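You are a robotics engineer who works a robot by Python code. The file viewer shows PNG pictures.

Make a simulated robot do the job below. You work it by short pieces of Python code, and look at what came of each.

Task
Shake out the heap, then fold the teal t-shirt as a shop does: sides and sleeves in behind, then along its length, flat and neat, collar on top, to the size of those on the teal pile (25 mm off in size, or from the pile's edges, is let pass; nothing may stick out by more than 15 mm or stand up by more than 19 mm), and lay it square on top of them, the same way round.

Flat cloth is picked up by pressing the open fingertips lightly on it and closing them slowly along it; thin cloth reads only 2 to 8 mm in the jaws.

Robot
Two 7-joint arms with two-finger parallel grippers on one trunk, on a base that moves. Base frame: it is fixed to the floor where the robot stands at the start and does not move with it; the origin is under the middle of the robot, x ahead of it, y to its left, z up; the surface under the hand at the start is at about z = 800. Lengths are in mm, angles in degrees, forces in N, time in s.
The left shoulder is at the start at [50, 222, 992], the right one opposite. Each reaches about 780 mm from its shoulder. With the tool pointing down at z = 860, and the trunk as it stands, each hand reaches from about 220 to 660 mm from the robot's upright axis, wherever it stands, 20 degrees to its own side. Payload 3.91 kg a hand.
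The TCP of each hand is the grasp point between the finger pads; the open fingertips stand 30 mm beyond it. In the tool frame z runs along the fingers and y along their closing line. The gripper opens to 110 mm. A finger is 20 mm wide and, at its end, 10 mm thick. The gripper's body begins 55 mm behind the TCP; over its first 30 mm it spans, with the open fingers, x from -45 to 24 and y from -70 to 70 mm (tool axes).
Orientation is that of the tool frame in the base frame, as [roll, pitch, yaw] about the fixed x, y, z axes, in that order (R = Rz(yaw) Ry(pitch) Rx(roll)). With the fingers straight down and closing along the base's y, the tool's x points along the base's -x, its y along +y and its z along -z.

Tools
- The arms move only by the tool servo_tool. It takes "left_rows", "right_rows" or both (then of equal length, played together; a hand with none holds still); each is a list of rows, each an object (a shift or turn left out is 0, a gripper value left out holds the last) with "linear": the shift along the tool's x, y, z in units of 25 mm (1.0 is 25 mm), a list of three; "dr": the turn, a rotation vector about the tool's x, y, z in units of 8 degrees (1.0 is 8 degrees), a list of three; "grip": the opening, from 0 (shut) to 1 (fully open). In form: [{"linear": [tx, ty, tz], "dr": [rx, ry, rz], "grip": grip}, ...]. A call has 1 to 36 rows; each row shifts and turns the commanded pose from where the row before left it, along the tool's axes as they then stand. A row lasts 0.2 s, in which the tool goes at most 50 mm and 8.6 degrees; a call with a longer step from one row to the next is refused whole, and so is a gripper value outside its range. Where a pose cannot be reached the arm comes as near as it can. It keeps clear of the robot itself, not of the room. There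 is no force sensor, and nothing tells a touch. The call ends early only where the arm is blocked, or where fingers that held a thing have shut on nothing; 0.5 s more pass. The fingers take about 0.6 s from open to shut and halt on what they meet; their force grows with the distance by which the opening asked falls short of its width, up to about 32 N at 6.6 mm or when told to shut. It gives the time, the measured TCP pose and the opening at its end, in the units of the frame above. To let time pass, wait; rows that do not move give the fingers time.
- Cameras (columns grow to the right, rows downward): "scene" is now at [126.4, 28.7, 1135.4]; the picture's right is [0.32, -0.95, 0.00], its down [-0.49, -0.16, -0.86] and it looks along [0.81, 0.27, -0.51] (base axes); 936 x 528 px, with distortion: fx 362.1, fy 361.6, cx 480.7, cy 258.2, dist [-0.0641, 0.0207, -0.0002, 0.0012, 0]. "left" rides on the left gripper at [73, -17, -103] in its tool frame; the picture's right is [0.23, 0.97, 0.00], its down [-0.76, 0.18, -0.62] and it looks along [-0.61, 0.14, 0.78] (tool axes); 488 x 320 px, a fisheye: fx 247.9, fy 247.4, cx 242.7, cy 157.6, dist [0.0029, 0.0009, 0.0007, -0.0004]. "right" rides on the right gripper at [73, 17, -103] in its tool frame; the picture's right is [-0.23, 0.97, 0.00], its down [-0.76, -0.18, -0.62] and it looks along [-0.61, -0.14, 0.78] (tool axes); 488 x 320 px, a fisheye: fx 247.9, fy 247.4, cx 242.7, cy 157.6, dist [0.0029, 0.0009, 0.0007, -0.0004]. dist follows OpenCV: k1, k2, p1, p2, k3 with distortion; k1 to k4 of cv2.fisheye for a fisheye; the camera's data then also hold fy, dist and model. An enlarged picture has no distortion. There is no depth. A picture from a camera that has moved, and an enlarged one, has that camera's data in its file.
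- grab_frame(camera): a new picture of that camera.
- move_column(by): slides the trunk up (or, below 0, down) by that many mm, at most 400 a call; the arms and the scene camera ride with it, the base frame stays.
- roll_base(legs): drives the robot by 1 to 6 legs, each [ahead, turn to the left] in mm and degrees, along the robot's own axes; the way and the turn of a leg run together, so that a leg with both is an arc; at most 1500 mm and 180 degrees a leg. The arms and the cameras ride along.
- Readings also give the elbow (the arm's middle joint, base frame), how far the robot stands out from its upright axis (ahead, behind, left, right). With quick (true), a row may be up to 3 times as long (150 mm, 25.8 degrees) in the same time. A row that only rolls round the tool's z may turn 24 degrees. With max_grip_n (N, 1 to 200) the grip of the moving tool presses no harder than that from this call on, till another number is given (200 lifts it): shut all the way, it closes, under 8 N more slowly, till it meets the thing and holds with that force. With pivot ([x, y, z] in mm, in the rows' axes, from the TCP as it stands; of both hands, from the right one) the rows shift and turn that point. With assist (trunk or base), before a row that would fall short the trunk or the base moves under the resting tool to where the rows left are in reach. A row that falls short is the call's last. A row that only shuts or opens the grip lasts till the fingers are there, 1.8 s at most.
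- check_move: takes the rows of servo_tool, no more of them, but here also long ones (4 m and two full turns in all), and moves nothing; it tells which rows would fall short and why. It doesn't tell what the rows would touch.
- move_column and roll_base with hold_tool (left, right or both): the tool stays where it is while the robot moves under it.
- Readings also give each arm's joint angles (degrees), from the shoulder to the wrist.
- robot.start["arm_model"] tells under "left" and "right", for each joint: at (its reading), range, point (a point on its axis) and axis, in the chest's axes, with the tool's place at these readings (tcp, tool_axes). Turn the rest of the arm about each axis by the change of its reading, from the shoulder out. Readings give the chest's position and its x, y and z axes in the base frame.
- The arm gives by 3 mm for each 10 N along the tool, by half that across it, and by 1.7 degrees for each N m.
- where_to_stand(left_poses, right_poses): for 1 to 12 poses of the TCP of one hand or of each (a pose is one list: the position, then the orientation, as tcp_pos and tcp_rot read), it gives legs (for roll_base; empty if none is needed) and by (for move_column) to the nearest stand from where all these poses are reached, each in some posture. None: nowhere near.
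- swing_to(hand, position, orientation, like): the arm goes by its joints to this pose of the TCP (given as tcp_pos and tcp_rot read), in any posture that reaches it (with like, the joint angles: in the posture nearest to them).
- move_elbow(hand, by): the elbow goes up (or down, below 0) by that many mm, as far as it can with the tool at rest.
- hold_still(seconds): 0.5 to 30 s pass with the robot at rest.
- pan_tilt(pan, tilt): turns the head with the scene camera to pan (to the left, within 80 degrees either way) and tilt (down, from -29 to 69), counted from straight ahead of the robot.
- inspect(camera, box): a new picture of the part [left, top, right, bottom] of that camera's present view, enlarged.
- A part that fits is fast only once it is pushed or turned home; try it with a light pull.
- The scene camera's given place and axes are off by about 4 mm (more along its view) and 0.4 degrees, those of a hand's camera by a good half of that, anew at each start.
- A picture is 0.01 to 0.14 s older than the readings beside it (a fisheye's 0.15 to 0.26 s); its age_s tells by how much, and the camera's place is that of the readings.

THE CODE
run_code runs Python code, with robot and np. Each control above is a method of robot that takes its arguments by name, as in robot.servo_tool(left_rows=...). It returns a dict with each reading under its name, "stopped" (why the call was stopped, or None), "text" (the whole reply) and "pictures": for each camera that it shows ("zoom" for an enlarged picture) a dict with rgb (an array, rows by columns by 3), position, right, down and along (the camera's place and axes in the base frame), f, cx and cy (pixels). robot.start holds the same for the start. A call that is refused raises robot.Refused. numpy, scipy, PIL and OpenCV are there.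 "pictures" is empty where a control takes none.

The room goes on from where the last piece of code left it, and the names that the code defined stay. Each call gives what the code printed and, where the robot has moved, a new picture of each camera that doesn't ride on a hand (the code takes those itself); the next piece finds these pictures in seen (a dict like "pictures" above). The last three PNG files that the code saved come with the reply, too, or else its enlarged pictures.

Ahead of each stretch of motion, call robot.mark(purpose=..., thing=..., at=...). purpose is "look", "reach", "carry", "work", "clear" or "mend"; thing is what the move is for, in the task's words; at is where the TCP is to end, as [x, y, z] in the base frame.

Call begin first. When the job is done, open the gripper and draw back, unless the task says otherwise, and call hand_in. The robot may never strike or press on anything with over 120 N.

Request:
begin()

```text
The code runs in /workdir/runs/start0.
t: 0.0
left_tcp_pos: [495.9, 253.3, 1102.5]
left_tcp_rot: [-180.0, 0.1, -179.9]
left_finger_gap: 110.0
left_joint angles: [139.6, 25.7, -126.4, 54.9, -48.7, 107.2, -158.8]
left_elbow: [237.0, 337.0, 1194.0]
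right_tcp_pos: [380.7, -132.8, 1111.7]
right_tcp_rot: [-179.9, 0.0, -180.0]
right_finger_gap: 110.0
right_joint angles: [154.0, 24.6, -122.1, 84.2, -35.4, 99.7, -132.9]
right_elbow: [181.0, -331.0, 1236.9]
trunk travel left (down, up): [-234.0, 248.0]
robot x, y, heading: [1.0, 1.1, 0.1]
stands out: [540.0, 290.0, 410.0, 400.0]
chest position: [-0.0, -0.0, 992.5]
chest axes: [[1.0, 0.0, 0.0], [0.0, 1.0, 0.0], [0.0, 0.0, 1.0]]
head pan, tilt: [18.4, 31.0]
at 0 s; pictures: scene
```

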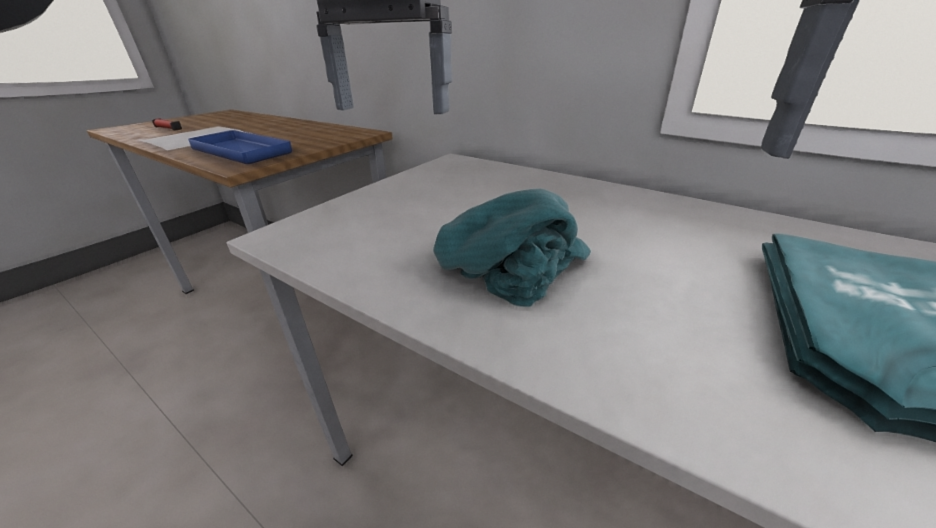

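```python
import json, cv2
from PIL import Image
print(robot.start.keys())
for k,v in robot.start.items():
    if k not in ('pictures',): print(k, v)
print({k:(v if k!='rgb' else v.shape) for k,v in robot.start['pictures']['scene'].items()})
l=robot.grab_frame(camera='left'); r=robot.grab_frame(camera='right')
print(l['text'])
print({k:(v if k!='rgb' else v.shape) for k,v in l['pictures']['left'].items()})
Image.fromarray(l['pictures']['left']['rgb']).resize((976,640)).save('l.png')
Image.fromarray(r['pictures']['right']['rgb']).resize((976,640)).save('r.png')
```

```text
dict_keys(['stopped', 'text', 't', 'left_tcp_pos', 'left_tcp_rot', 'left_finger_gap', 'left_joint angles', 'left_elbow', 'right_tcp_pos', 'right_tcp_rot', 'right_finger_gap', 'right_joint angles', 'right_elbow', 'trunk travel left (down, up)', 'robot x, y, heading', 'stands out', 'chest position', 'chest axes', 'head pan, tilt', 'pictures', 'arm_model'])
stopped None
text t: 0.0
left_tcp_pos: [495.9, 253.3, 1102.5]
left_tcp_rot: [-180.0, 0.1, -179.9]
left_finger_gap: 110.0
left_joint angles: [139.6, 25.7, -126.4, 54.9, -48.7, 107.2, -158.8]
left_elbow: [237.0, 337.0, 1194.0]
right_tcp_pos: [380.7, -132.8, 1111.7]
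right_tcp_rot: [-179.9, 0.0, -180.0]
right_finger_gap: 110.0
right_joint angles: [154.0, 24.6, -122.1, 84.2, -35.4, 99.7, -132.9]
right_elbow: [181.0, -331.0, 1236.9]
trunk travel left (down, up): [-234.0, 248.0]
robot x, y, heading: [1.0, 1.1, 0.1]
stands out: [540.0, 290.0, 410.0, 400.0]
chest position: [-0.0, -0.0, 992.5]
chest axes: [[1.0, 0.0, 0.0], [0.0, 1.0, 0.0], [0.0, 0.0, 1.0]]
head pan, tilt: [18.4, 31.0]
t 0.0
left_tcp_pos [495.9, 253.3, 1102.5]
left_tcp_rot [-180.0, 0.1, -179.9]
left_finger_gap 110.0
left_joint angles [139.6, 25.7, -126.4, 54.9, -48.7, 107.2, -158.8]
left_elbow [237.0, 337.0, 1194.0]
right_tcp_pos [380.7, -132.8, 1111.7]
right_tcp_rot [-179.9, 0.0, -180.0]
right_finger_gap 110.0
right_joint angles [154.0, 24.6, -122.1, 84.2, -35.4, 99.7, -132.9]
right_elbow [181.0, -331.0, 1236.9]
trunk travel left (down, up) [-234.0, 248.0]
robot x, y, heading [1.0, 1.1, 0.1]
stands out [540.0, 290.0, 410.0, 400.0]
chest position [-0.0, -0.0, 992.5]
chest axes [[1.0, 0.0, 0.0], [0.0, 1.0, 0.0], [0.0, 0.0, 1.0]]
head pan, tilt [18.4, 31.0]
arm_model {'left': {'at': [139.6, 25.7, -126.45, 54.88, -48.73, 107.22, -158.82], 'range': [[-66.0, 170.0], [-23.0, 147.0], [-147.0, 147.0], [2.0, 144.0], [-164.0, 164.0], [-115.0, 115.0], [-172.0, 172.0]], 'point': [[50.0, 157.8, 0.0], [50.0, 222.2, 0.0], [102.1, 261.0, 61.3], [237.4, 336.8, 201.8], [321.2, 320.6, 241.8], [495.7, 253.3, 300.0], [495.8, 253.3, 245.0]], 'axis': [[0.0, -1.0, 0.0], [-0.7615, 0.0, 0.6481], [-0.584, -0.4336, -0.6862], [0.4456, 0.5353, -0.7175], [-0.891, 0.3434, -0.2971], [0.3596, 0.9331, 0.0002], [-0.0011, 0.0002, 1.0]], 'slides': [False, False, False, False, False, False, False], 'tcp': [495.9, 253.3, 110.0], 'tool_axes': [[-1.0, -0.0018, -0.0011], [-0.0018, 1.0, -0.0002], [0.0011, -0.0002, -1.0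]]}, 'right': {'at': [154.05, 24.64, -122.14, 84.15, -35.39, 99.68, -132.87], 'range': [[-66.0, 170.0], [-23.0, 147.0], [-147.0, 147.0], [2.0, 144.0], [-164.0, 164.0], [-115.0, 115.0], [-172.0, 172.0]], 'point': [[50.0, -157.8, 0.0], [50.0, -222.2, 0.0], [85.5, -259.5, 73.0], [181.0, -330.9, 244.9], [249.4, -274.2, 276.4], [380.7, -132.5, 309.2], [380.7, -132.6, 254.2]], 'axis': [[0.0, -1.0, 0.0], [0.8991, 0.0, -0.4377], [0.3978, -0.417, 0.8173], [-0.6643, 0.4836, 0.57], [0.6701, 0.7231, 0.1674], [-0.7334, 0.6798, -0.0012], [0.0003, -0.0014, -1.0]], 'slides': [False, False, False, False, False, False, False], 'tcp': [380.7, -132.8, 119.2], 'tool_axes': [[-1.0, -0.0006, -0.0003], [-0.0006, 1.0, -0.0014], [0.0003, -0.0014, -1.0]]}}
{'position': array([ 126.4,   28.7, 1135.4]), 'right': array([ 0.3155, -0.9489,  0.    ]), 'down': array([-0.4884, -0.1624, -0.8574]), 'along': array([ 0.8136,  0.2705, -0.5147]), 'f': 362.1, 'cx': 480.7, 'cy': 258.2, 'fy': 361.6, 'dist': array([-0.0641,  0.0207, -0.0002,  0.0012,  0.    ]), 'model': 'radial', 'age_s': 0.091, 'rgb': (528, 936, 3)}
taken
{'position': array([ 422.4,  235.9, 1204.1]), 'right': array([-2.288e-01,  9.735e-01, -6.000e-04]), 'down': array([0.7604, 0.1791, 0.6243]), 'along': array([ 0.6078,  0.1424, -0.7812]), 'f': 247.9, 'cx': 242.7, 'cy': 157.6, 'fy': 247.4, 'dist': array([ 0.0029,  0.0009,  0.0007, -0.0004]), 'model': 'fisheye', 'age_s': 0.177, 'rgb': (320, 488, 3)}
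at 0 s; pictures: l.png, r.png
```

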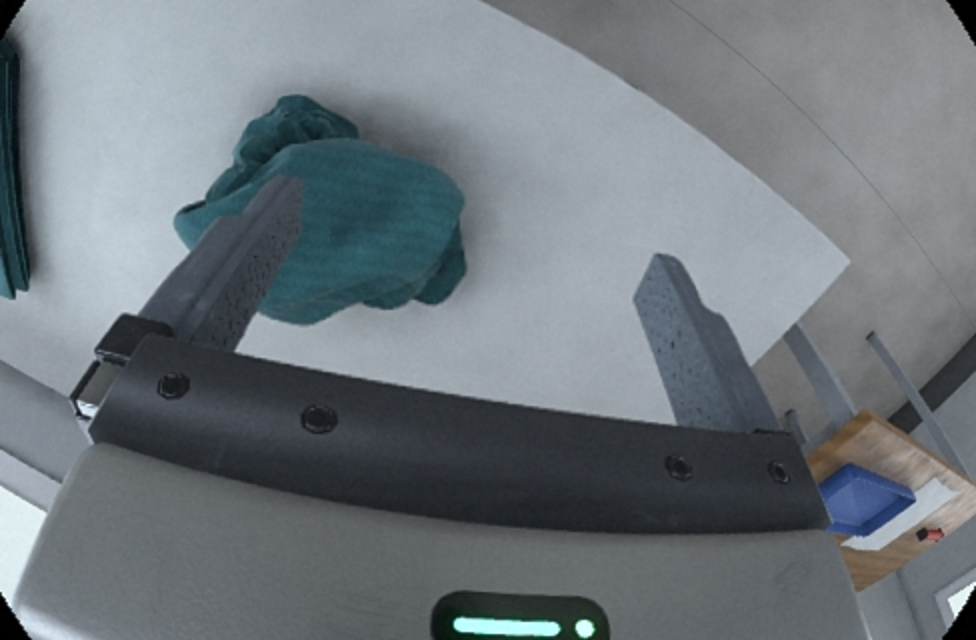

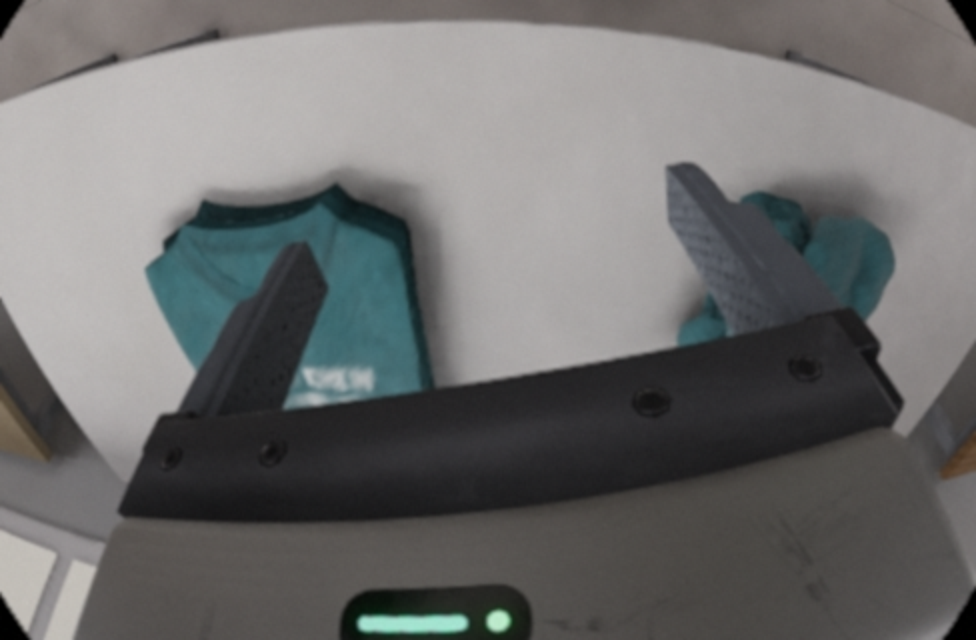

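```python
from scipy.spatial.transform import Rotation as Rot
def rays(pic, uv):
    uv=np.array(uv,float).reshape(-1,1,2)
    K=np.array([[pic['f'],0,pic['cx']],[0,pic.get('fy',pic['f']),pic['cy']],[0,0,1]])
    d=pic.get('dist')
    if d is None or pic.get('model') not in ('radial','fisheye'):
        n=np.stack([(uv[:,0,0]-K[0,2])/K[0,0],(uv[:,0,1]-K[1,2])/K[1,1]],1)
    elif pic['model']=='fisheye':
        n=cv2.fisheye.undistortPoints(uv,K,np.array(d,float)).reshape(-1,2)
    else:
        n=cv2.undistortPointsIter(uv,K,np.array(d,float),None,None,(3,100,1e-9)).reshape(-1,2)
    r=n[:,:1]*np.array(pic['right'])+n[:,1:]*np.array(pic['down'])+np.array(pic['along'])
    return r/np.linalg.norm(r,axis=1,keepdims=True)
def onz(pic,uv,z=800):
    r=rays(pic,uv);p=np.array(pic['position'])
    return p+r*((z-p[2])/r[:,2:3])
def proj(pic,P):
    P=np.array(P,float).reshape(-1,3)-np.array(pic['position'])
    c=np.stack([P@np.array(pic['right']),P@np.array(pic['down']),P@np.array(pic['along'])],1)
    d=pic.get('dist'); fy=pic.get('fy',pic['f'])
    if d is not None and pic.get('model')=='fisheye':
        r=np.hypot(c[:,0],c[:,1]);th=np.arctan2(r,c[:,2]);t2=th*th
        td=th*(1+d[0]*t2+d[1]*t2**2+d[2]*t2**3+d[3]*t2**4)
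        x=c[:,0]/(r+1e-9)*td;y=c[:,1]/(r+1e-9)*td
    else:
        zz=np.where(c[:,2]>1e-3,c[:,2],1e-3)
        x=c[:,0]/zz;y=c[:,1]/zz
        if d is not None and pic.get('model')=='radial':
            r2=x*x+y*y;k=1+d[0]*r2+d[1]*r2**2+d[4]*r2**3
            x,y=x*k+2*d[2]*x*y+d[3]*(r2+2*x*x), y*k+d[2]*(r2+2*y*y)+2*d[3]*x*y
    return np.stack([x*pic['f']+pic['cx'],y*fy+pic['cy']],1)
def tri(obs):
    A=np.zeros((3,3));b=np.zeros(3)
    rs=[]
    for pic,uv in obs:
        r=rays(pic,[uv])[0];p=np.array(pic['position']);M=np.eye(3)-np.outer(r,r);A+=M;b+=M@p;rs.append((M,p))
    X=np.linalg.solve(A,b)
    return X,[round(float(np.linalg.norm(M@(X-p))),1) for M,p in rs]
def ortho(pic,z=800,xr=(200,950),yr=(-700,750),s=0.8,grid=100,name=None):
    # top view: x up, y left
    H=int((xr[1]-xr[0])*s);W=int((yr[1]-yr[0])*s)
    X=xr[1]-(np.arange(H)+.5)/s;Y=yr[1]-(np.arange(W)+.5)/s
    XX,YY=np.meshgrid(X,Y,indexing='ij')
    uv=proj(pic,np.stack([XX.ravel(),YY.ravel(),np.full(XX.size,z)],1)).astype(np.float32)
    im=cv2.remap(pic['rgb'],uv[:,0].reshape(H,W),uv[:,1].reshape(H,W),cv2.INTER_CUBIC)
    im=np.ascontiguousarray(im)
    if grid:
        ov=im.copy()
        for x in range(int(np.ceil(xr[0]/grid))*grid,xr[1]+1,grid):
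            v=int((xr[1]-x)*s);cv2.line(ov,(0,v),(W,v),(255,255,0),1)
        for y in range(int(np.ceil(yr[0]/grid))*grid,yr[1]+1,grid):
            u=int((yr[1]-y)*s);cv2.line(ov,(u,0),(u,H),(255,255,0),1)
        im=cv2.addWeighted(ov,.3,im,.7,0)
        for x in range(int(np.ceil(xr[0]/grid))*grid,xr[1]+1,grid):
            v=int((xr[1]-x)*s);cv2.putText(im,str(x),(2,v-2),0,.4,(255,0,0),1)
        for y in range(int(np.ceil(yr[0]/grid))*grid,yr[1]+1,grid):
            u=int((yr[1]-y)*s);cv2.putText(im,str(y),(u+2,12),0,.4,(255,0,0),1)
    if name: Image.fromarray(im).save(name)
    return im
S0=robot.start['pictures']['scene'];L0=l['pictures']['left'];R0=r['pictures']['right']
robot.mark(purpose='look',thing='the teal pile',at=[380.7,-132.8,1111.7])
o=robot.pan_tilt(pan=-20,tilt=40)
print(o['text'])
S1=robot.grab_frame(camera='scene')['pictures']['scene']
a=ortho(S0,name='a.png');b=ortho(S1,name='b.png')
```

```text
t: 1.4
left_tcp_pos: [495.9, 253.3, 1102.5]
left_tcp_rot: [-180.0, 0.1, -179.9]
left_finger_gap: 110.0
left_joint angles: [139.6, 25.7, -126.4, 54.9, -48.7, 107.2, -158.8]
left_elbow: [237.0, 337.0, 1194.0]
right_tcp_pos: [380.7, -132.8, 1111.7]
right_tcp_rot: [-179.9, 0.0, -180.0]
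right_finger_gap: 110.0
right_joint angles: [154.0, 24.6, -122.1, 84.2, -35.4, 99.7, -132.9]
right_elbow: [181.0, -331.0, 1236.9]
trunk travel left (down, up): [-234.0, 248.0]
robot x, y, heading: [1.0, 1.1, 0.1]
stands out: [540.0, 290.0, 410.0, 400.0]
chest position: [-0.0, -0.0, 992.5]
chest axes: [[1.0, 0.0, 0.0], [0.0, 1.0, 0.0], [0.0, 0.0, 1.0]]
head pan, tilt: [-20.1, 39.9]
at 1 s; pictures: scene, a.png, b.png
```

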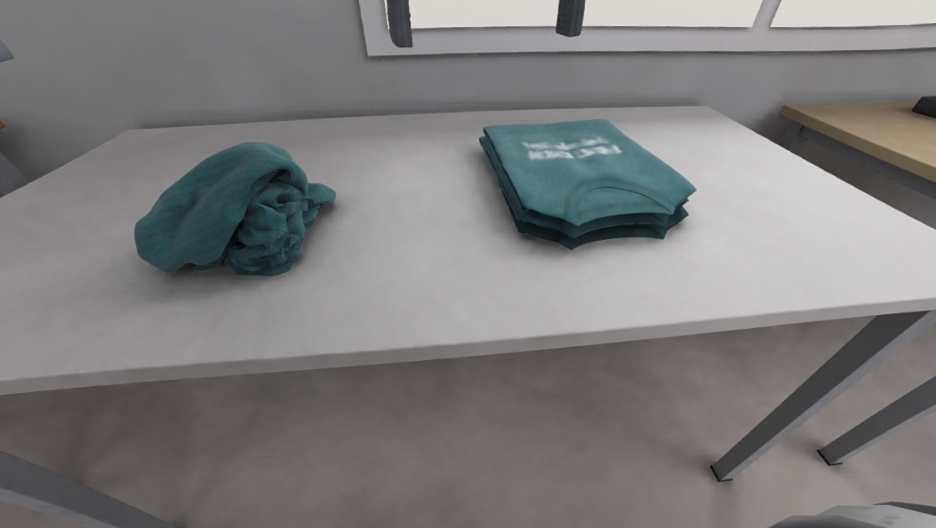

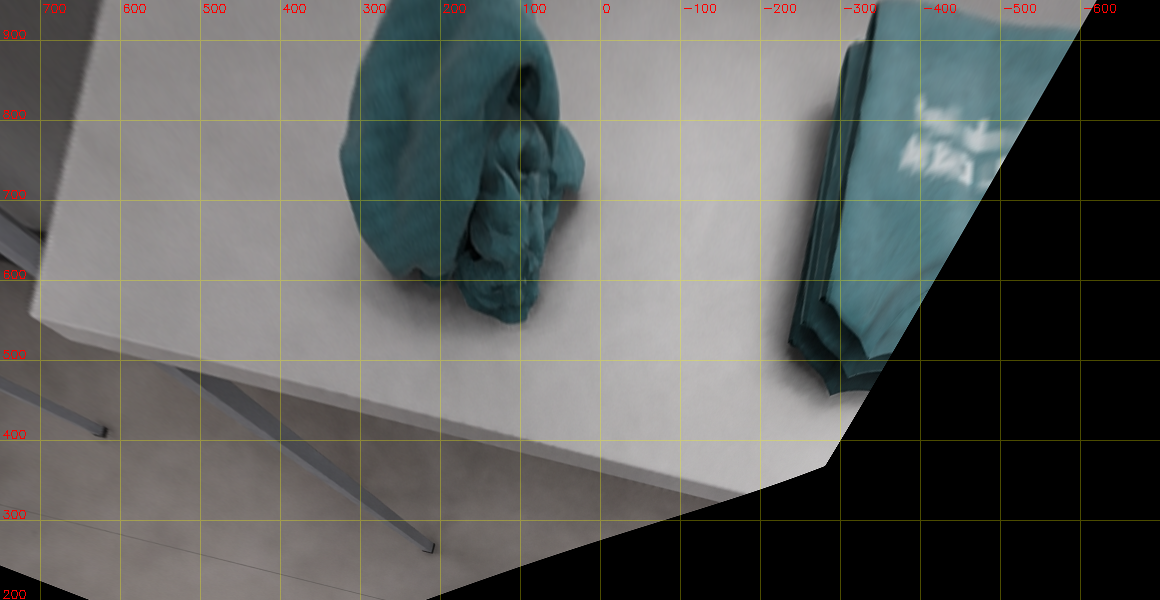

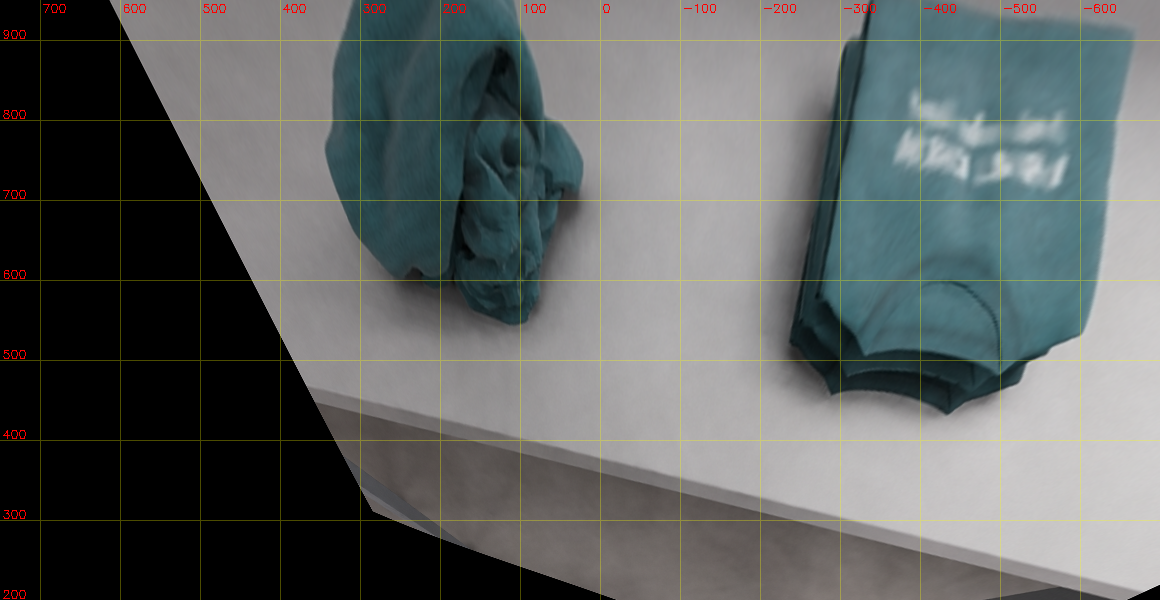

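```python
z1=robot.inspect(camera='scene',box=[450,100,720,270])['pictures']['zoom']
z2=robot.inspect(camera='scene',box=[110,120,360,290])['pictures']['zoom']
print({k:(v if k!='rgb' else v.shape) for k,v in z1.items()})
print(onz(S1,[[128,129],[706,105],[0,381],[936,298]]))
print(onz(S0,[[227,242],[451,154]]))
print(tri([(S0,[227,242]),(L0,[849/2,262/2])]))
Image.fromarray(z1['rgb']).save('a.png');Image.fromarray(z2['rgb']).save('b.png')
```

```text
{'position': array([ 120.8,  -29.6, 1121.6]), 'right': array([-0.343 , -0.9393,  0.    ]), 'down': array([-0.6025,  0.22  , -0.7672]), 'along': array([ 0.7206, -0.2631, -0.6415]), 'f': 1083.6, 'cx': 145.2, 'cy': 489.4, 'age_s': 0.081, 'rgb': (526, 936, 3)}
[[ 1302.95400631   532.9523378    800.        ]
 [  921.69967504 -1036.61434541   800.        ]
 [  466.67982597   366.30076838   800.        ]
 [  208.74143596  -678.39219726   800.        ]]
[[ 555.58822445  708.90101207  800.        ]
 [1296.91308508  527.53952139  800.        ]]
(array([563.40766594, 714.80294033, 793.6393756 ]), [4.2, 4.2])
at 1 s; pictures: a.png, b.png
```

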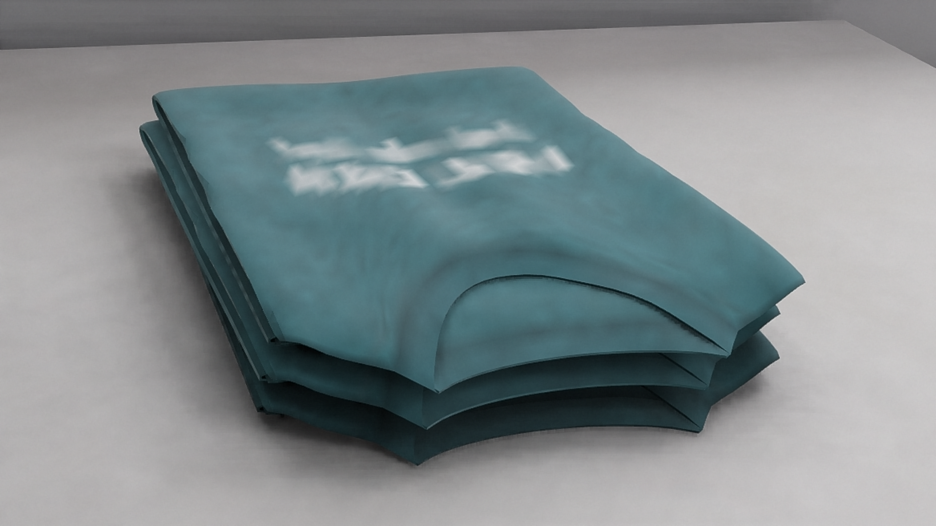

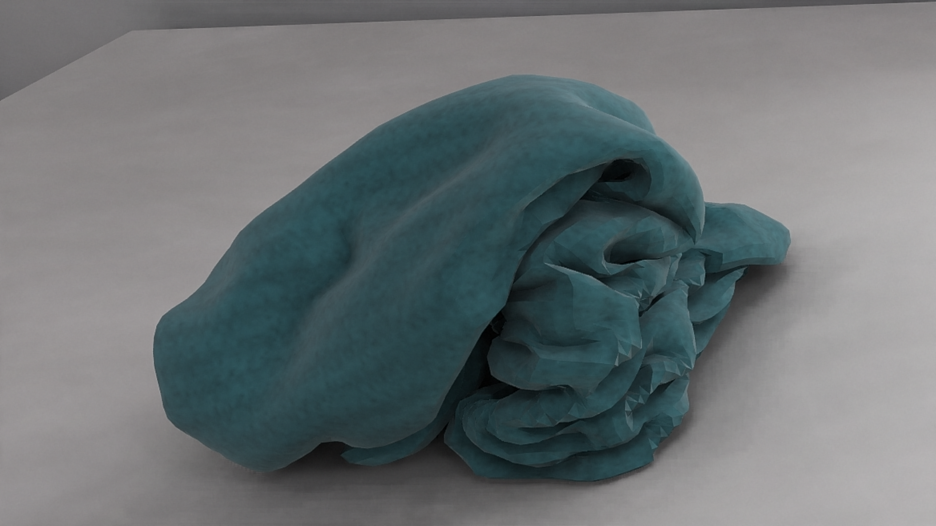

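```python
robot.mark(purpose='look',thing='the teal pile',at=[380.7,-132.8,1355])
o=robot.move_column(by=245)
print(o['text'])
S2=robot.grab_frame(camera='scene')['pictures']['scene']
L2=robot.grab_frame(camera='left')['pictures']['left']
R2=robot.grab_frame(camera='right')['pictures']['right']
c=proj(S2,[[650,-400,830]])[0];print(c)
z3=robot.inspect(camera='scene',box=[int(c[0]-140),int(c[1]-80),int(c[0]+140),int(c[1]+80)])['pictures']['zoom']
Image.fromarray(z3['rgb']).save('a.png')
Image.fromarray(np.hstack([L2['rgb'],R2['rgb']])).resize((1464,480)).save('b.png')
```

```text
t: 4.8
left_tcp_pos: [495.6, 253.0, 1347.1]
left_tcp_rot: [-180.0, 0.0, -179.9]
left_finger_gap: 110.0
left_joint angles: [139.5, 25.9, -126.3, 55.3, -48.8, 107.1, -158.6]
left_elbow: [237.0, 338.1, 1440.0]
right_tcp_pos: [380.6, -132.7, 1356.2]
right_tcp_rot: [-179.9, 0.0, -180.0]
right_finger_gap: 110.0
right_joint angles: [154.0, 24.7, -122.3, 84.4, -35.4, 99.4, -132.8]
right_elbow: [181.0, -331.0, 1483.0]
trunk travel left (down, up): [-479.0, 3.0]
robot x, y, heading: [1.0, 1.1, 0.1]
stands out: [540.0, 290.0, 410.0, 400.0]
chest position: [-0.2, 0.0, 1238.4]
chest axes: [[1.0, 0.0, 0.0002], [0.0, 1.0, 0.0], [-0.0002, 0.0, 1.0]]
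head pan, tilt: [-20.1, 39.9]
[553.69245696 263.60486458]
at 5 s; pictures: scene, a.png, b.png
```

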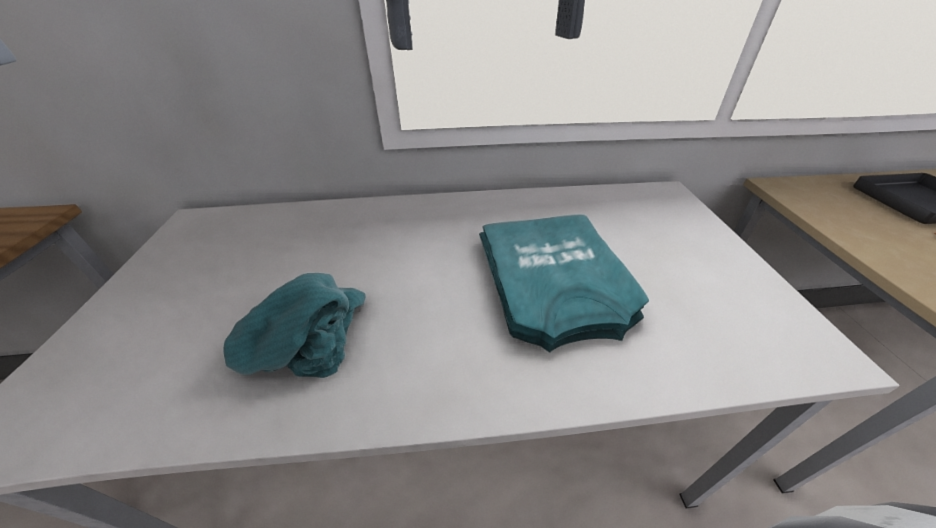

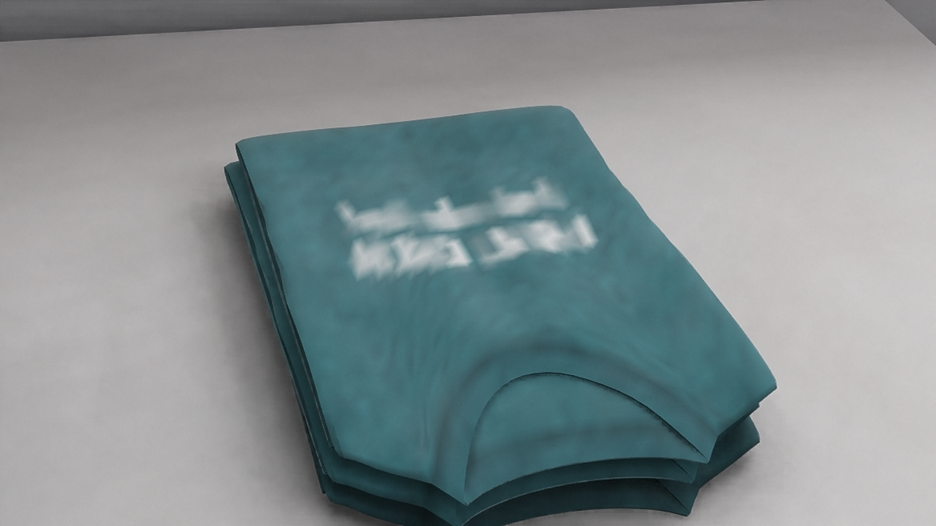

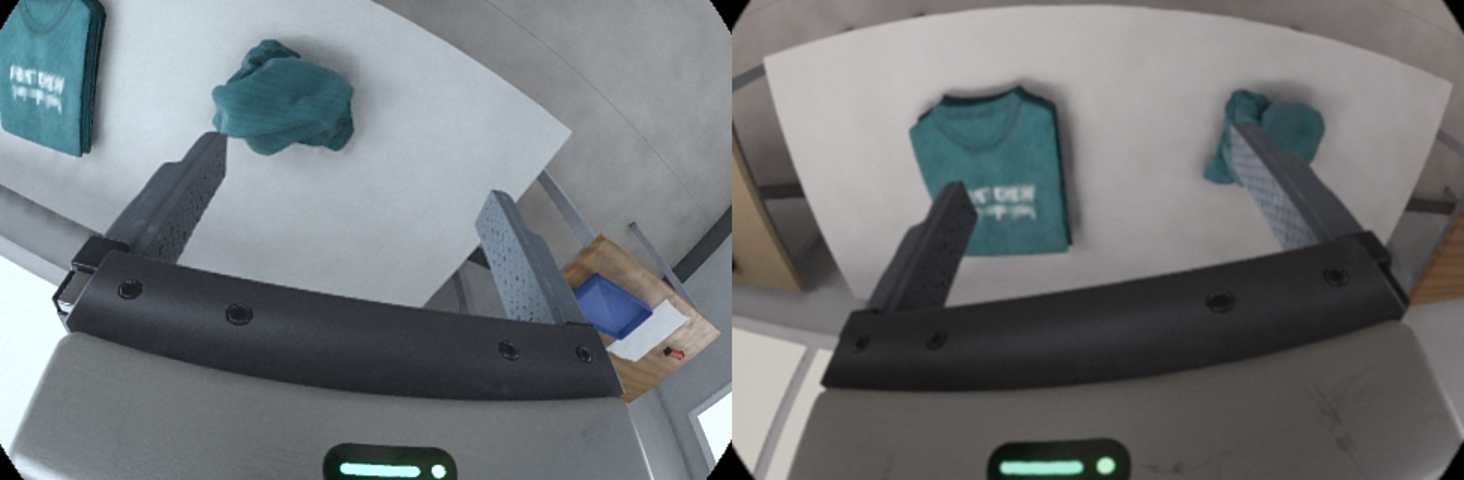

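```python
pts={'farL':([153,97],[236,145]),'farR':([530,69],[568,108]),'shR':([804,282],[776,386]),'neckR':([727,354],[707,459]),'neckL':([438,391],[466,503]),'shL':([281,340],[338,455]),
 'b_shR':([779,358],[759,441]),'b_neckR':([699,431],[689,514]),'b_shL':([259,411],[324,492])}
U=np.array([np.cos(np.radians(-14)),np.sin(np.radians(-14)),0]);V=np.array([-U[1],U[0],0])
def uv(P):
    P=np.array(P,float);return np.stack([P@U,P@V,P[...,2]],-1)
def xy(q):
    q=np.array(q,float);return q[...,0:1]*U+q[...,1:2]*V+q[...,2:3]*np.array([0,0,1.])
np.set_printoptions(precision=1,suppress=True,linewidth=150)
for k,(a,b) in pts.items():
    X,e=tri([(z1,a),(z3,b)]);print(k,X,uv(X),e)
for a,b in [([128,129],[178,209]),([706,105],[680,181])]:
    X,e=tri([(S1,a),(S2,b)]);print(X,uv(X),e)
print(uv(onz(S2,[[178,209],[680,181],[899,385],[0,488],[500,430]])))
# heap top
print(tri([(z2,[790,240]),(S2,[366,297])]))
print(tri([(z2,[600,482]),(S2,[325,377])]))
z4=robot.inspect(camera='scene',box=[200,260,400,390])['pictures']['zoom']
z5=robot.inspect(camera='left',box=[120,10,260,120])['pictures']['zoom']
z6=robot.inspect(camera='right',box=[100,40,250,180])['pictures']['zoom']
Image.fromarray(z4['rgb']).save('a.png');Image.fromarray(z5['rgb']).save('b.png');Image.fromarray(z6['rgb']).save('c.png')
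```

```text
farL [ 812.9 -287.9  852.8] [858.4 -82.7 852.8] [0.0, 0.0]
farR [ 764.7 -555.1  856.1] [ 876.2 -353.6  856.1] [1.5, 1.5]
shR [ 463.4 -507.4  851.8] [ 572.4 -380.2  851.8] [0.4, 0.4]
neckR [ 439.1 -442.8  837.9] [ 533.2 -323.4  837.9] [0.3, 0.3]
neckL [ 458.8 -294.9  838.7] [ 516.5 -175.2  838.7] [0.4, 0.4]
shL [ 506.4 -237.2  850.3] [ 548.7 -107.7  850.3] [0.7, 0.7]
b_shR [ 454.9 -501.7  812.9] [ 562.8 -376.8  812.9] [0.4, 0.4]
b_neckR [ 431.8 -436.2  798.5] [ 524.5 -318.7  798.5] [0.1, 0.1]
b_shL [ 521.  -237.1  799.5] [ 562.9 -104.   799.5] [0.0, 0.0]
[1291.7  526.7  803.2] [1125.9  823.5  803.2] [0.8, 0.8]
[  904.2 -1019.7   806.1] [1124.1 -770.7  806.1] [3.2, 3.2]
[[1132.1  827.5  800. ]
 [1133.1 -781.8  800. ]
 [ 370.3 -773.3  800. ]
 [ 364.9  663.   800. ]
 [ 377.   -56.6  800. ]]
(array([703.6,  17.2, 816. ]), [0.6, 0.6])
(array([547.8, 112.6, 794.7]), [0.2, 0.2])
at 5 s; pictures: a.png, b.png, c.png
```

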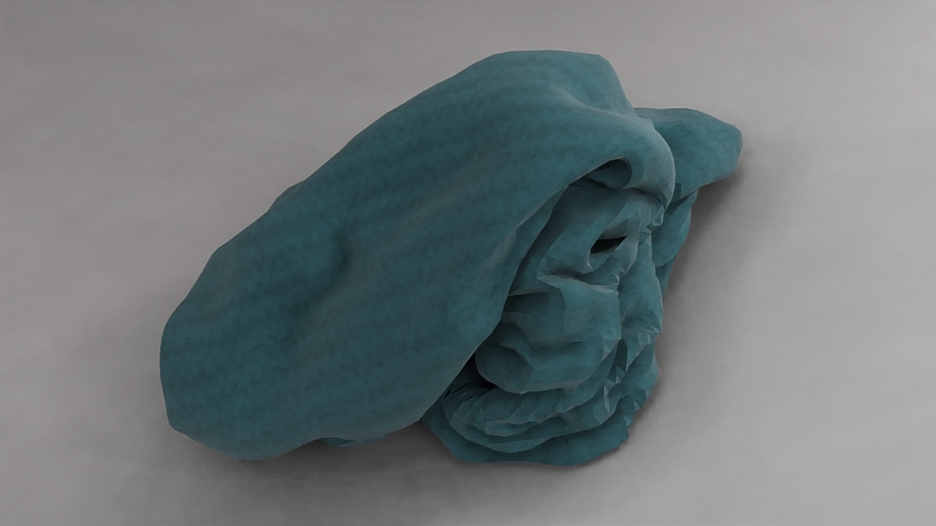

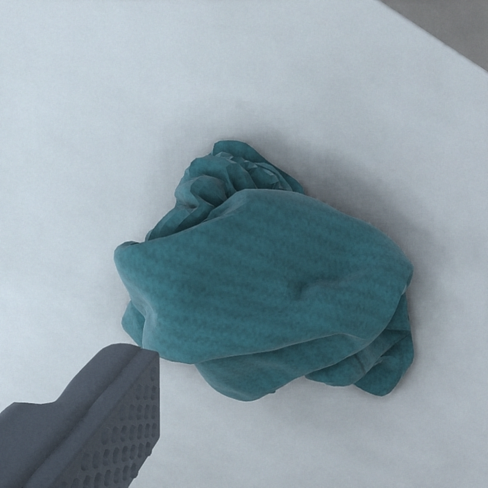

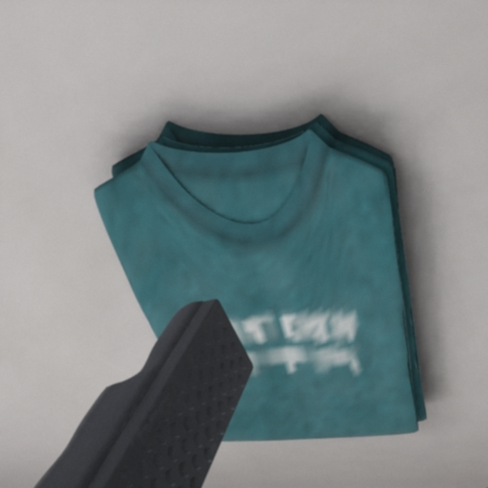

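```python
robot.mark(purpose='look',thing='the room between the base and the table',at=[380.6,-132.7,1356])
o=robot.pan_tilt(pan=0,tilt=69)
S3=robot.grab_frame(camera='scene')['pictures']['scene']
print(S3['position'],S3['along'])
```

```text
[  96.4   -0.1 1330.3] [ 0.4 -0.  -0.9]
at 6 s; pictures: scene
```

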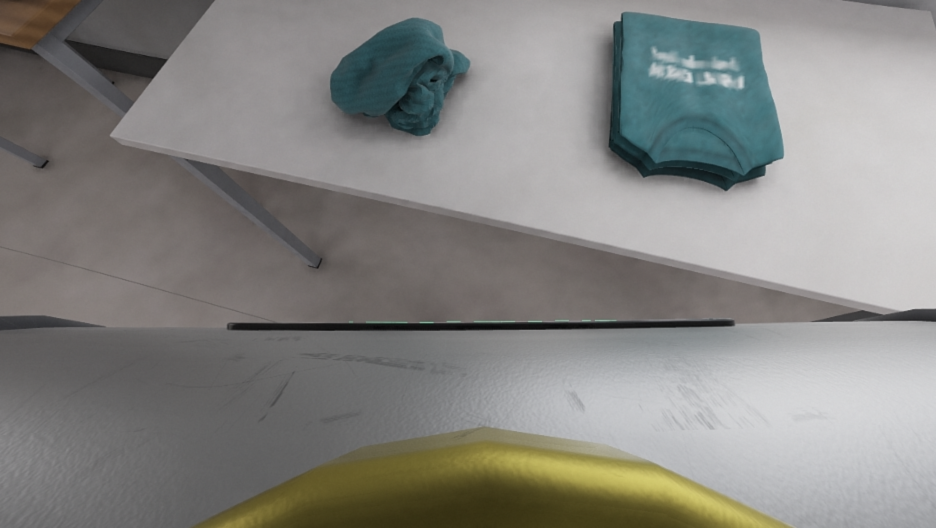

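```python
state={}
def upd(o):
    for k,v in o.items():
        if k not in('pictures','text'): state[k]=v
    if o.get('stopped'): print('STOPPED:',o['stopped'])
    return o
def base():
    x,y,h=state['robot x, y, heading'];q=uv([x,y,0]);return np.array([q[0],q[1],h+14])
def show():
    for h in('left','right'):
        print(h,'uvz',uv(state[h+'_tcp_pos']),'rot',state[h+'_tcp_rot'],'gap',state[h+'_finger_gap'],'q',state[h+'_joint angles'],'elb',uv(state[h+'_elbow']))
    print('base',base(),'chest z',state['chest position'][2],'t',state['t'],'out',state['stands out'],'head',state['head pan, tilt'])
def pic(c='scene'): return robot.grab_frame(camera=c)['pictures'][c]
def zoom(c,box,name=None):
    p=robot.inspect(camera=c,box=[int(b) for b in box])['pictures']['zoom']
    if name: Image.fromarray(p['rgb']).save(name)
    return p
def top(p,z=800,ur=(300,1150),vr=(-450,850),s=0.9,grid=100,name=None,gain=1.0):
    H=int((ur[1]-ur[0])*s);W=int((vr[1]-vr[0])*s)
    X=ur[1]-(np.arange(H)+.5)/s;Y=vr[1]-(np.arange(W)+.5)/s
    XX,YY=np.meshgrid(X,Y,indexing='ij')
    q=proj(p,xy(np.stack([XX.ravel(),YY.ravel(),np.full(XX.size,z)],1))).astype(np.float32)
    im=cv2.remap(p['rgb'],q[:,0].reshape(H,W),q[:,1].reshape(H,W),cv2.INTER_CUBIC)
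    im=np.ascontiguousarray(np.clip(im*float(gain),0,255).astype(np.uint8))
    if grid:
        ov=im.copy()
        xs=range(int(np.ceil(ur[0]/grid))*grid,ur[1]+1,grid);ys=range(int(np.ceil(vr[0]/grid))*grid,vr[1]+1,grid)
        for x in xs: v=int((ur[1]-x)*s);cv2.line(ov,(0,v),(W,v),(255,255,0),1)
        for y in ys: u=int((vr[1]-y)*s);cv2.line(ov,(u,0),(u,H),(255,255,0),1)
        im=cv2.addWeighted(ov,.22,im,.78,0)
        for x in xs: v=int((ur[1]-x)*s);cv2.putText(im,str(x),(2,v-2),0,.4,(255,0,0),1)
        for y in ys: u=int((vr[1]-y)*s);cv2.putText(im,str(y),(u+2,12),0,.4,(255,0,0),1)
    if name: Image.fromarray(im).save(name)
    return im
upd(o)
robot.mark(purpose='reach',thing='the heap',at=list(xy([575,583,1347])))
upd(robot.pan_tilt(pan=0,tilt=48))
upd(robot.roll_base(legs=[[0,62],[335,0],[0,-76]]))
show()
S4=pic();L4=pic('left');R4=pic('right')
c=proj(S4,[[650,150,840]])[0]
z7=zoom('scene',[c[0]-110,c[1]-65,c[0]+110,c[1]+65],'a.png')
c=proj(L4,[[650,150,840]])[0]
z8=zoom('left',[max(0,c[0]-70),max(0,c[1]-50),c[0]+70,c[1]+50],'b.png')
c=proj(R4,[[650,150,840]])[0]
z9=zoom('right',[max(0,c[0]-70),max(0,c[1]-50),c[0]+70,c[1]+50],'c.png')
```

```text
left uvz [ 579.4  578.2 1347.3] rot [180.0, 0.0, 165.7] gap 110.0 q [139.5, 25.8, -126.1, 55.0, -49.0, 107.3, -158.7] elb [ 322.   663.6 1439. ]
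right uvz [ 461.5  193.1 1356.3] rot [-179.9, 0.0, 165.6] gap 110.0 q [153.9, 24.7, -122.1, 84.3, -35.5, 99.6, -132.8] elb [ 260.7   -4.  1482. ]
base [ 82.  329.5  -0.5] chest z 1237.7 t 15.6 out [540.0, 290.0, 410.0, 400.0] head [-0.1, 48.0]
at 16 s; pictures: scene, a.png, b.png, c.png
```

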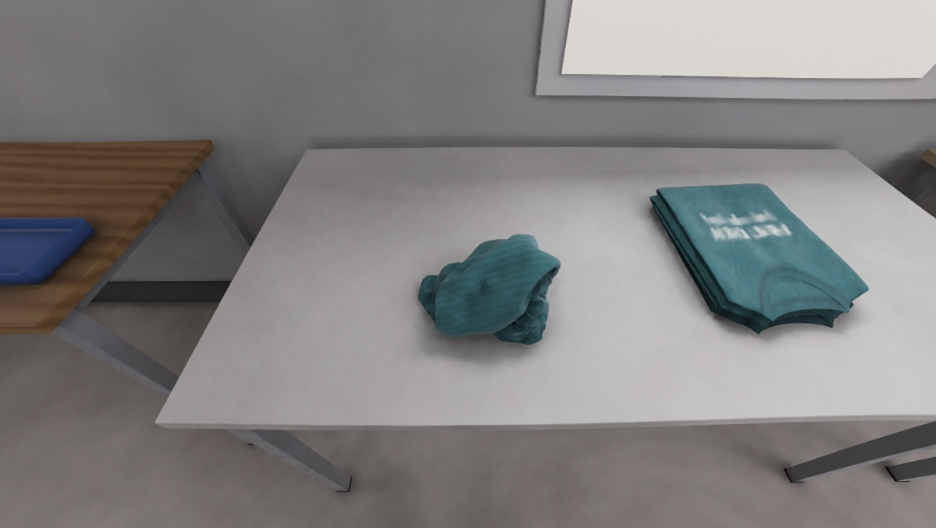

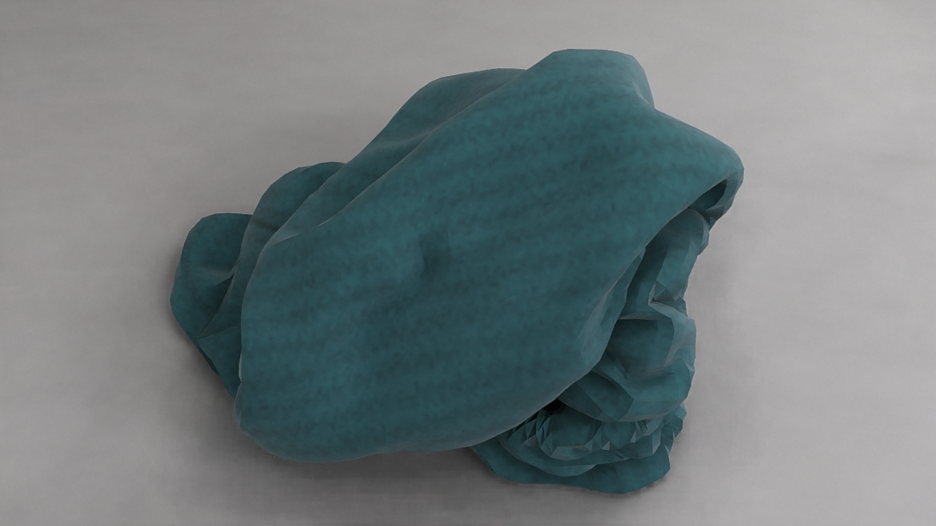

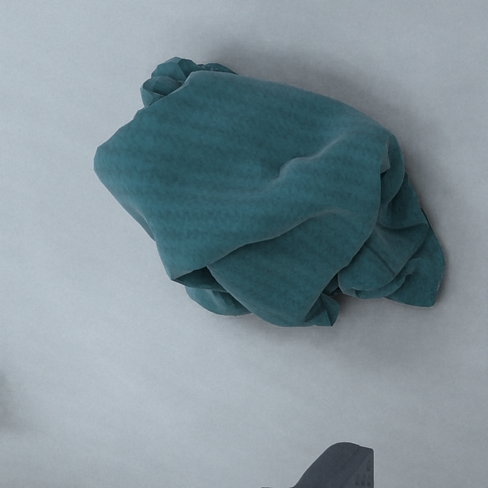

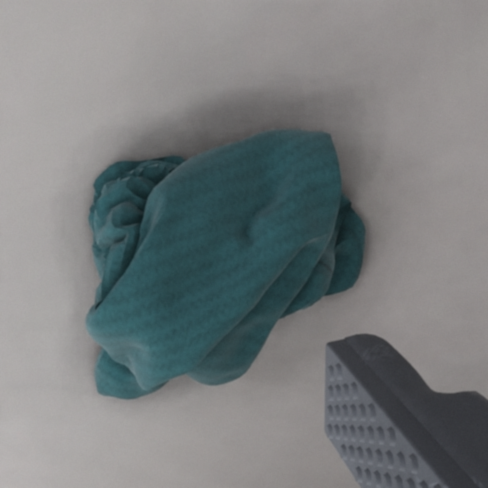

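```python
for nm,ob in {'ridge':[(z7,[556,50]),(z8,[173,281]),(z9,[146,391])],'rt':[(z7,[743,170]),(z8,[95,160]),(z9,[87,320])],'dimple':[(z7,[428,262]),(z8,[285,175]),(z9,[250,237])],'lcorner':[(z7,[240,420]),(z8,[388,135]),(z9,[330,135])]}.items():
    X,e=tri(ob);print(nm,uv(X),e)
from scipy.spatial.transform import Slerp
from scipy.interpolate import PchipInterpolator
RT=np.stack([U,V,[0,0,1]],1)   # table axes in base
def ori(yaw=0,tilt=0,roll=0,side=0):
    """table frame. fingers down, closing along v; roll about fingers; tilt: fingers swing toward heading yaw; side: fingers swing to the left"""
    R0_=np.diag([-1.,1,-1])
    return RT@Rot.from_euler('z',yaw,degrees=True).as_matrix()@Rot.from_euler('y',-tilt,degrees=True).as_matrix()@Rot.from_euler('x',side,degrees=True).as_matrix()@Rot.from_euler('z',roll,degrees=True).as_matrix()@R0_
def cur(h):
    return uv(state[h+'_tcp_pos']),Rot.from_euler('xyz',state[h+'_tcp_rot'],degrees=True).as_matrix()
def tip(h):
    p,R=cur(h);return p+30*uv(R[:,2])
def tcp_of(t,R): return np.array(t,float)-30*uv(R[:,2])
def sample(h,wps,smooth=True):
    """wps: list of (n_rows,pos_uvz or None,R or None,grip or None)"""
    p,R=cur(h);ts=[0];P=[p];Rs=[R];G=[]
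    for w in wps:
        n,pp,RR,g=(list(w)+[None]*4)[:4]
        ts.append(ts[-1]+n);P.append(P[-1] if pp is None else np.array(pp,float));Rs.append(Rs[-1] if RR is None else RR)
        if isinstance(g,tuple): G+=list(np.linspace(g[0],g[1],n+1)[1:])
        else: G+=[g]*n
    tt=np.arange(1,ts[-1]+1)
    P=np.array(P)
    Q=PchipInterpolator(ts,P)(tt) if smooth and len(ts)>2 else np.stack([np.interp(tt,ts,P[:,i]) for i in range(3)],1)
    RR=Slerp(ts,Rot.from_matrix(np.array(Rs)))(tt).as_matrix()
    return list(zip(Q,RR,G))
def torows(h,smp):
    p,R=cur(h);rows=[]
    for q,RR,g in smp:
        row={'linear':[float(x) for x in R.T@xy(q-p)/25],'dr':[float(x) for x in np.degrees(Rot.from_matrix(R.T@RR).as_rotvec())/8]}
        if g is not None: row['grip']=float(g)
        rows.append(row);p,R=q,RR
    return rows
def build(left=None,right=None,smooth=True):
    kw={}
    if left: kw['left_rows']=torows('left',sample('left',left,smooth))
    if right: kw['right_rows']=torows('right',sample('right',right,smooth))
    n=max(len(v) for v in kw.values())
    for v in kw.values():
        while len(v)<n: v.append({'linear':[0,0,0]})
    return kw
def stats(kw):
    return {k:(len(v),round(max(np.linalg.norm(r['linear']) for r in v)*25),round(max(np.linalg.norm(r.get('dr',[0,0,0])) for r in v)*8,1)) for k,v in kw.items()}
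def chk(left=None,right=None,smooth=True):
    kw=build(left,right,smooth);print(stats(kw));print(robot.check_move(**kw)['text'])
def go(left=None,right=None,smooth=True,**k):
    kw=build(left,right,smooth)
    o=upd(robot.servo_tool(**kw,**k));show();return o
def mark(purpose,thing,at): robot.mark(purpose=purpose,thing=thing,at=[float(x) for x in xy(at)])
print(ori(0,45))
chk(right=[(14,[640,260,1000],ori(0,10),.6),(5,[660,260,900],ori(0,10))])
```

```text
ridge [644.4 244.2 923.8] [22.7, 6.9, 17.6]
rt [575.9 194.8 920. ] [3.3, 0.8, 3.8]
dimple [553.9 323.3 891.8] [1.5, 1.9, 3.0]
lcorner [509.1 395.6 849.1] [2.7, 4.1, 3.8]
[[-0.7  0.2  0.7]
 [ 0.2  1.  -0.2]
 [-0.7  0.  -0.7]]
{'right_rows': (19, 36, np.float64(0.7))}
every row is in reach
at 16 s; pictures: scene
```

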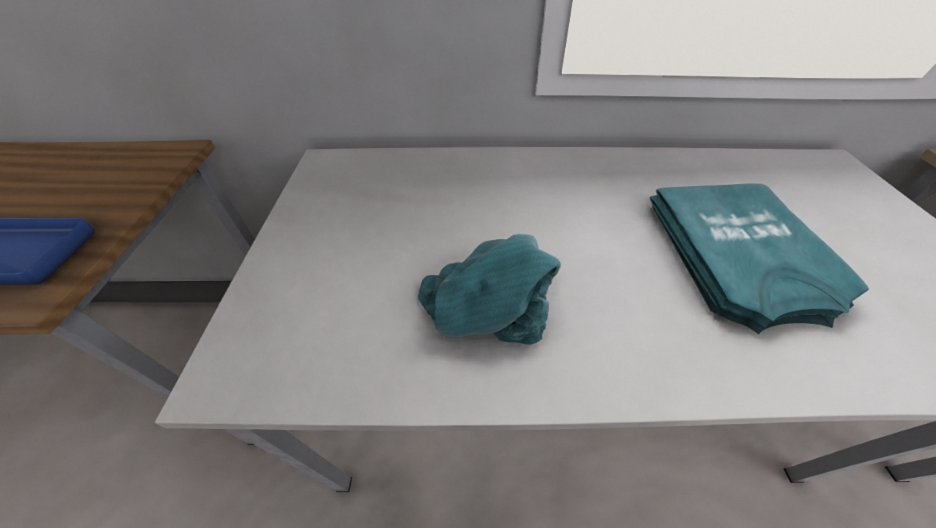

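```python
X,e=tri([(z7,[635,55]),(z8,[173,281]),(z9,[146,391])]);print(uv(X),e)
X,e=tri([(z7,[556,50]),(z8,[225,250])]);print(uv(X),e)
Rg=ori(0,10,-35)
mark('reach','the heap',[630,250,905])
go(right=[(12,[610,248,1010],Rg,.65)])
R5=pic('right');Image.fromarray(R5['rgb']).resize((976,640),Image.BICUBIC).save('a.png')
print(proj(R5,xy([[640,240,920],[620,270,920]]))*2)
```

```text
[649.  229.6 912.8] [2.8, 1.4, 4.0]
[616.5 279.7 940.2] [12.0, 12.0]
left uvz [ 579.6  577.9 1347.4] rot [180.0, 0.1, 165.7] gap 110.0 q [139.5, 25.7, -126.1, 54.8, -48.9, 107.3, -158.7] elb [ 322.   663.6 1439. ]
right uvz [ 609.6  248.4 1009.7] rot [174.3, 8.1, 130.7] gap 72.1 q [108.9, 13.9, -127.3, 81.1, -73.5, 57.3, -86.1] elb [ 410.6   47.8 1321. ]
base [ 82.  329.5  -0.5] chest z 1237.3 t 18.5 out [570.0, 290.0, 410.0, 350.0] head [-0.1, 48.0]
[[498.8 195.4]
 [513.7 119.4]]
at 18 s; pictures: scene, a.png
```

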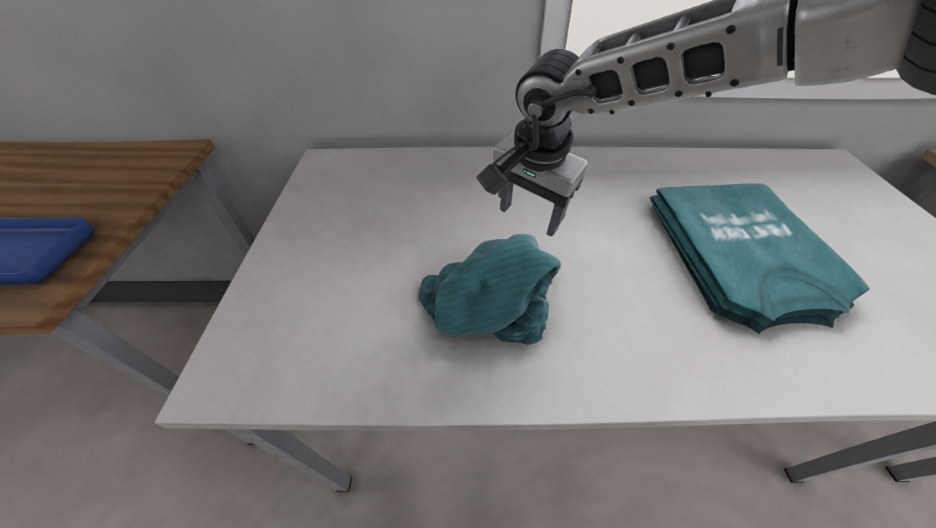

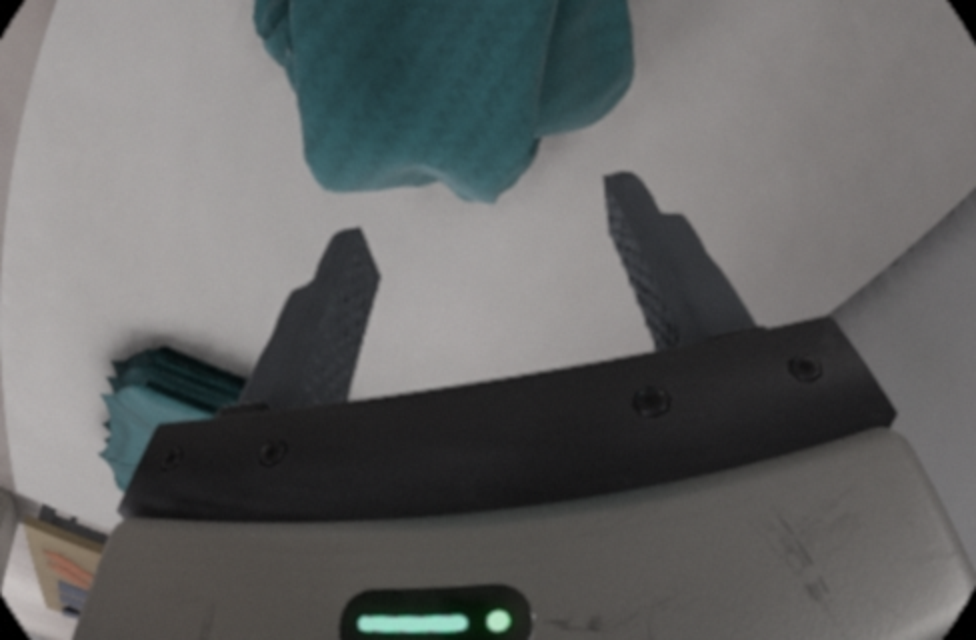

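```python
mark('reach','the heap',[626,256,905])
go(right=[(5,[626,256,905],Rg,.65),(4,None,None,(.65,0.0)),(1,None,None,0)])
R5=pic('right');Image.fromarray(R5['rgb']).resize((976,640),Image.BICUBIC).save('a.png')
chk(right=[(8,[626,262,1150],ori(0,20,-25)),(16,[620,300,1720],ori(10,100,0))])
```

```text
left uvz [ 579.6  577.7 1347.4] rot [180.0, 0.1, 165.7] gap 110.0 q [139.5, 25.8, -126.1, 55.0, -48.9, 107.3, -158.7] elb [ 322.   663.6 1439. ]
right uvz [626.2 255.7 905.6] rot [174.0, 8.0, 130.5] gap 8.7 q [92.9, 9.3, -126.9, 68.0, -81.4, 51.8, -87.3] elb [ 426.4   71.3 1241. ]
base [ 82.  329.5  -0.5] chest z 1237.8 t 22.2 out [590.0, 290.0, 410.0, 330.0] head [-0.1, 48.0]
{'right_rows': (24, 39, np.float64(5.3))}
every row is in reach
at 22 s; pictures: scene, a.png
```

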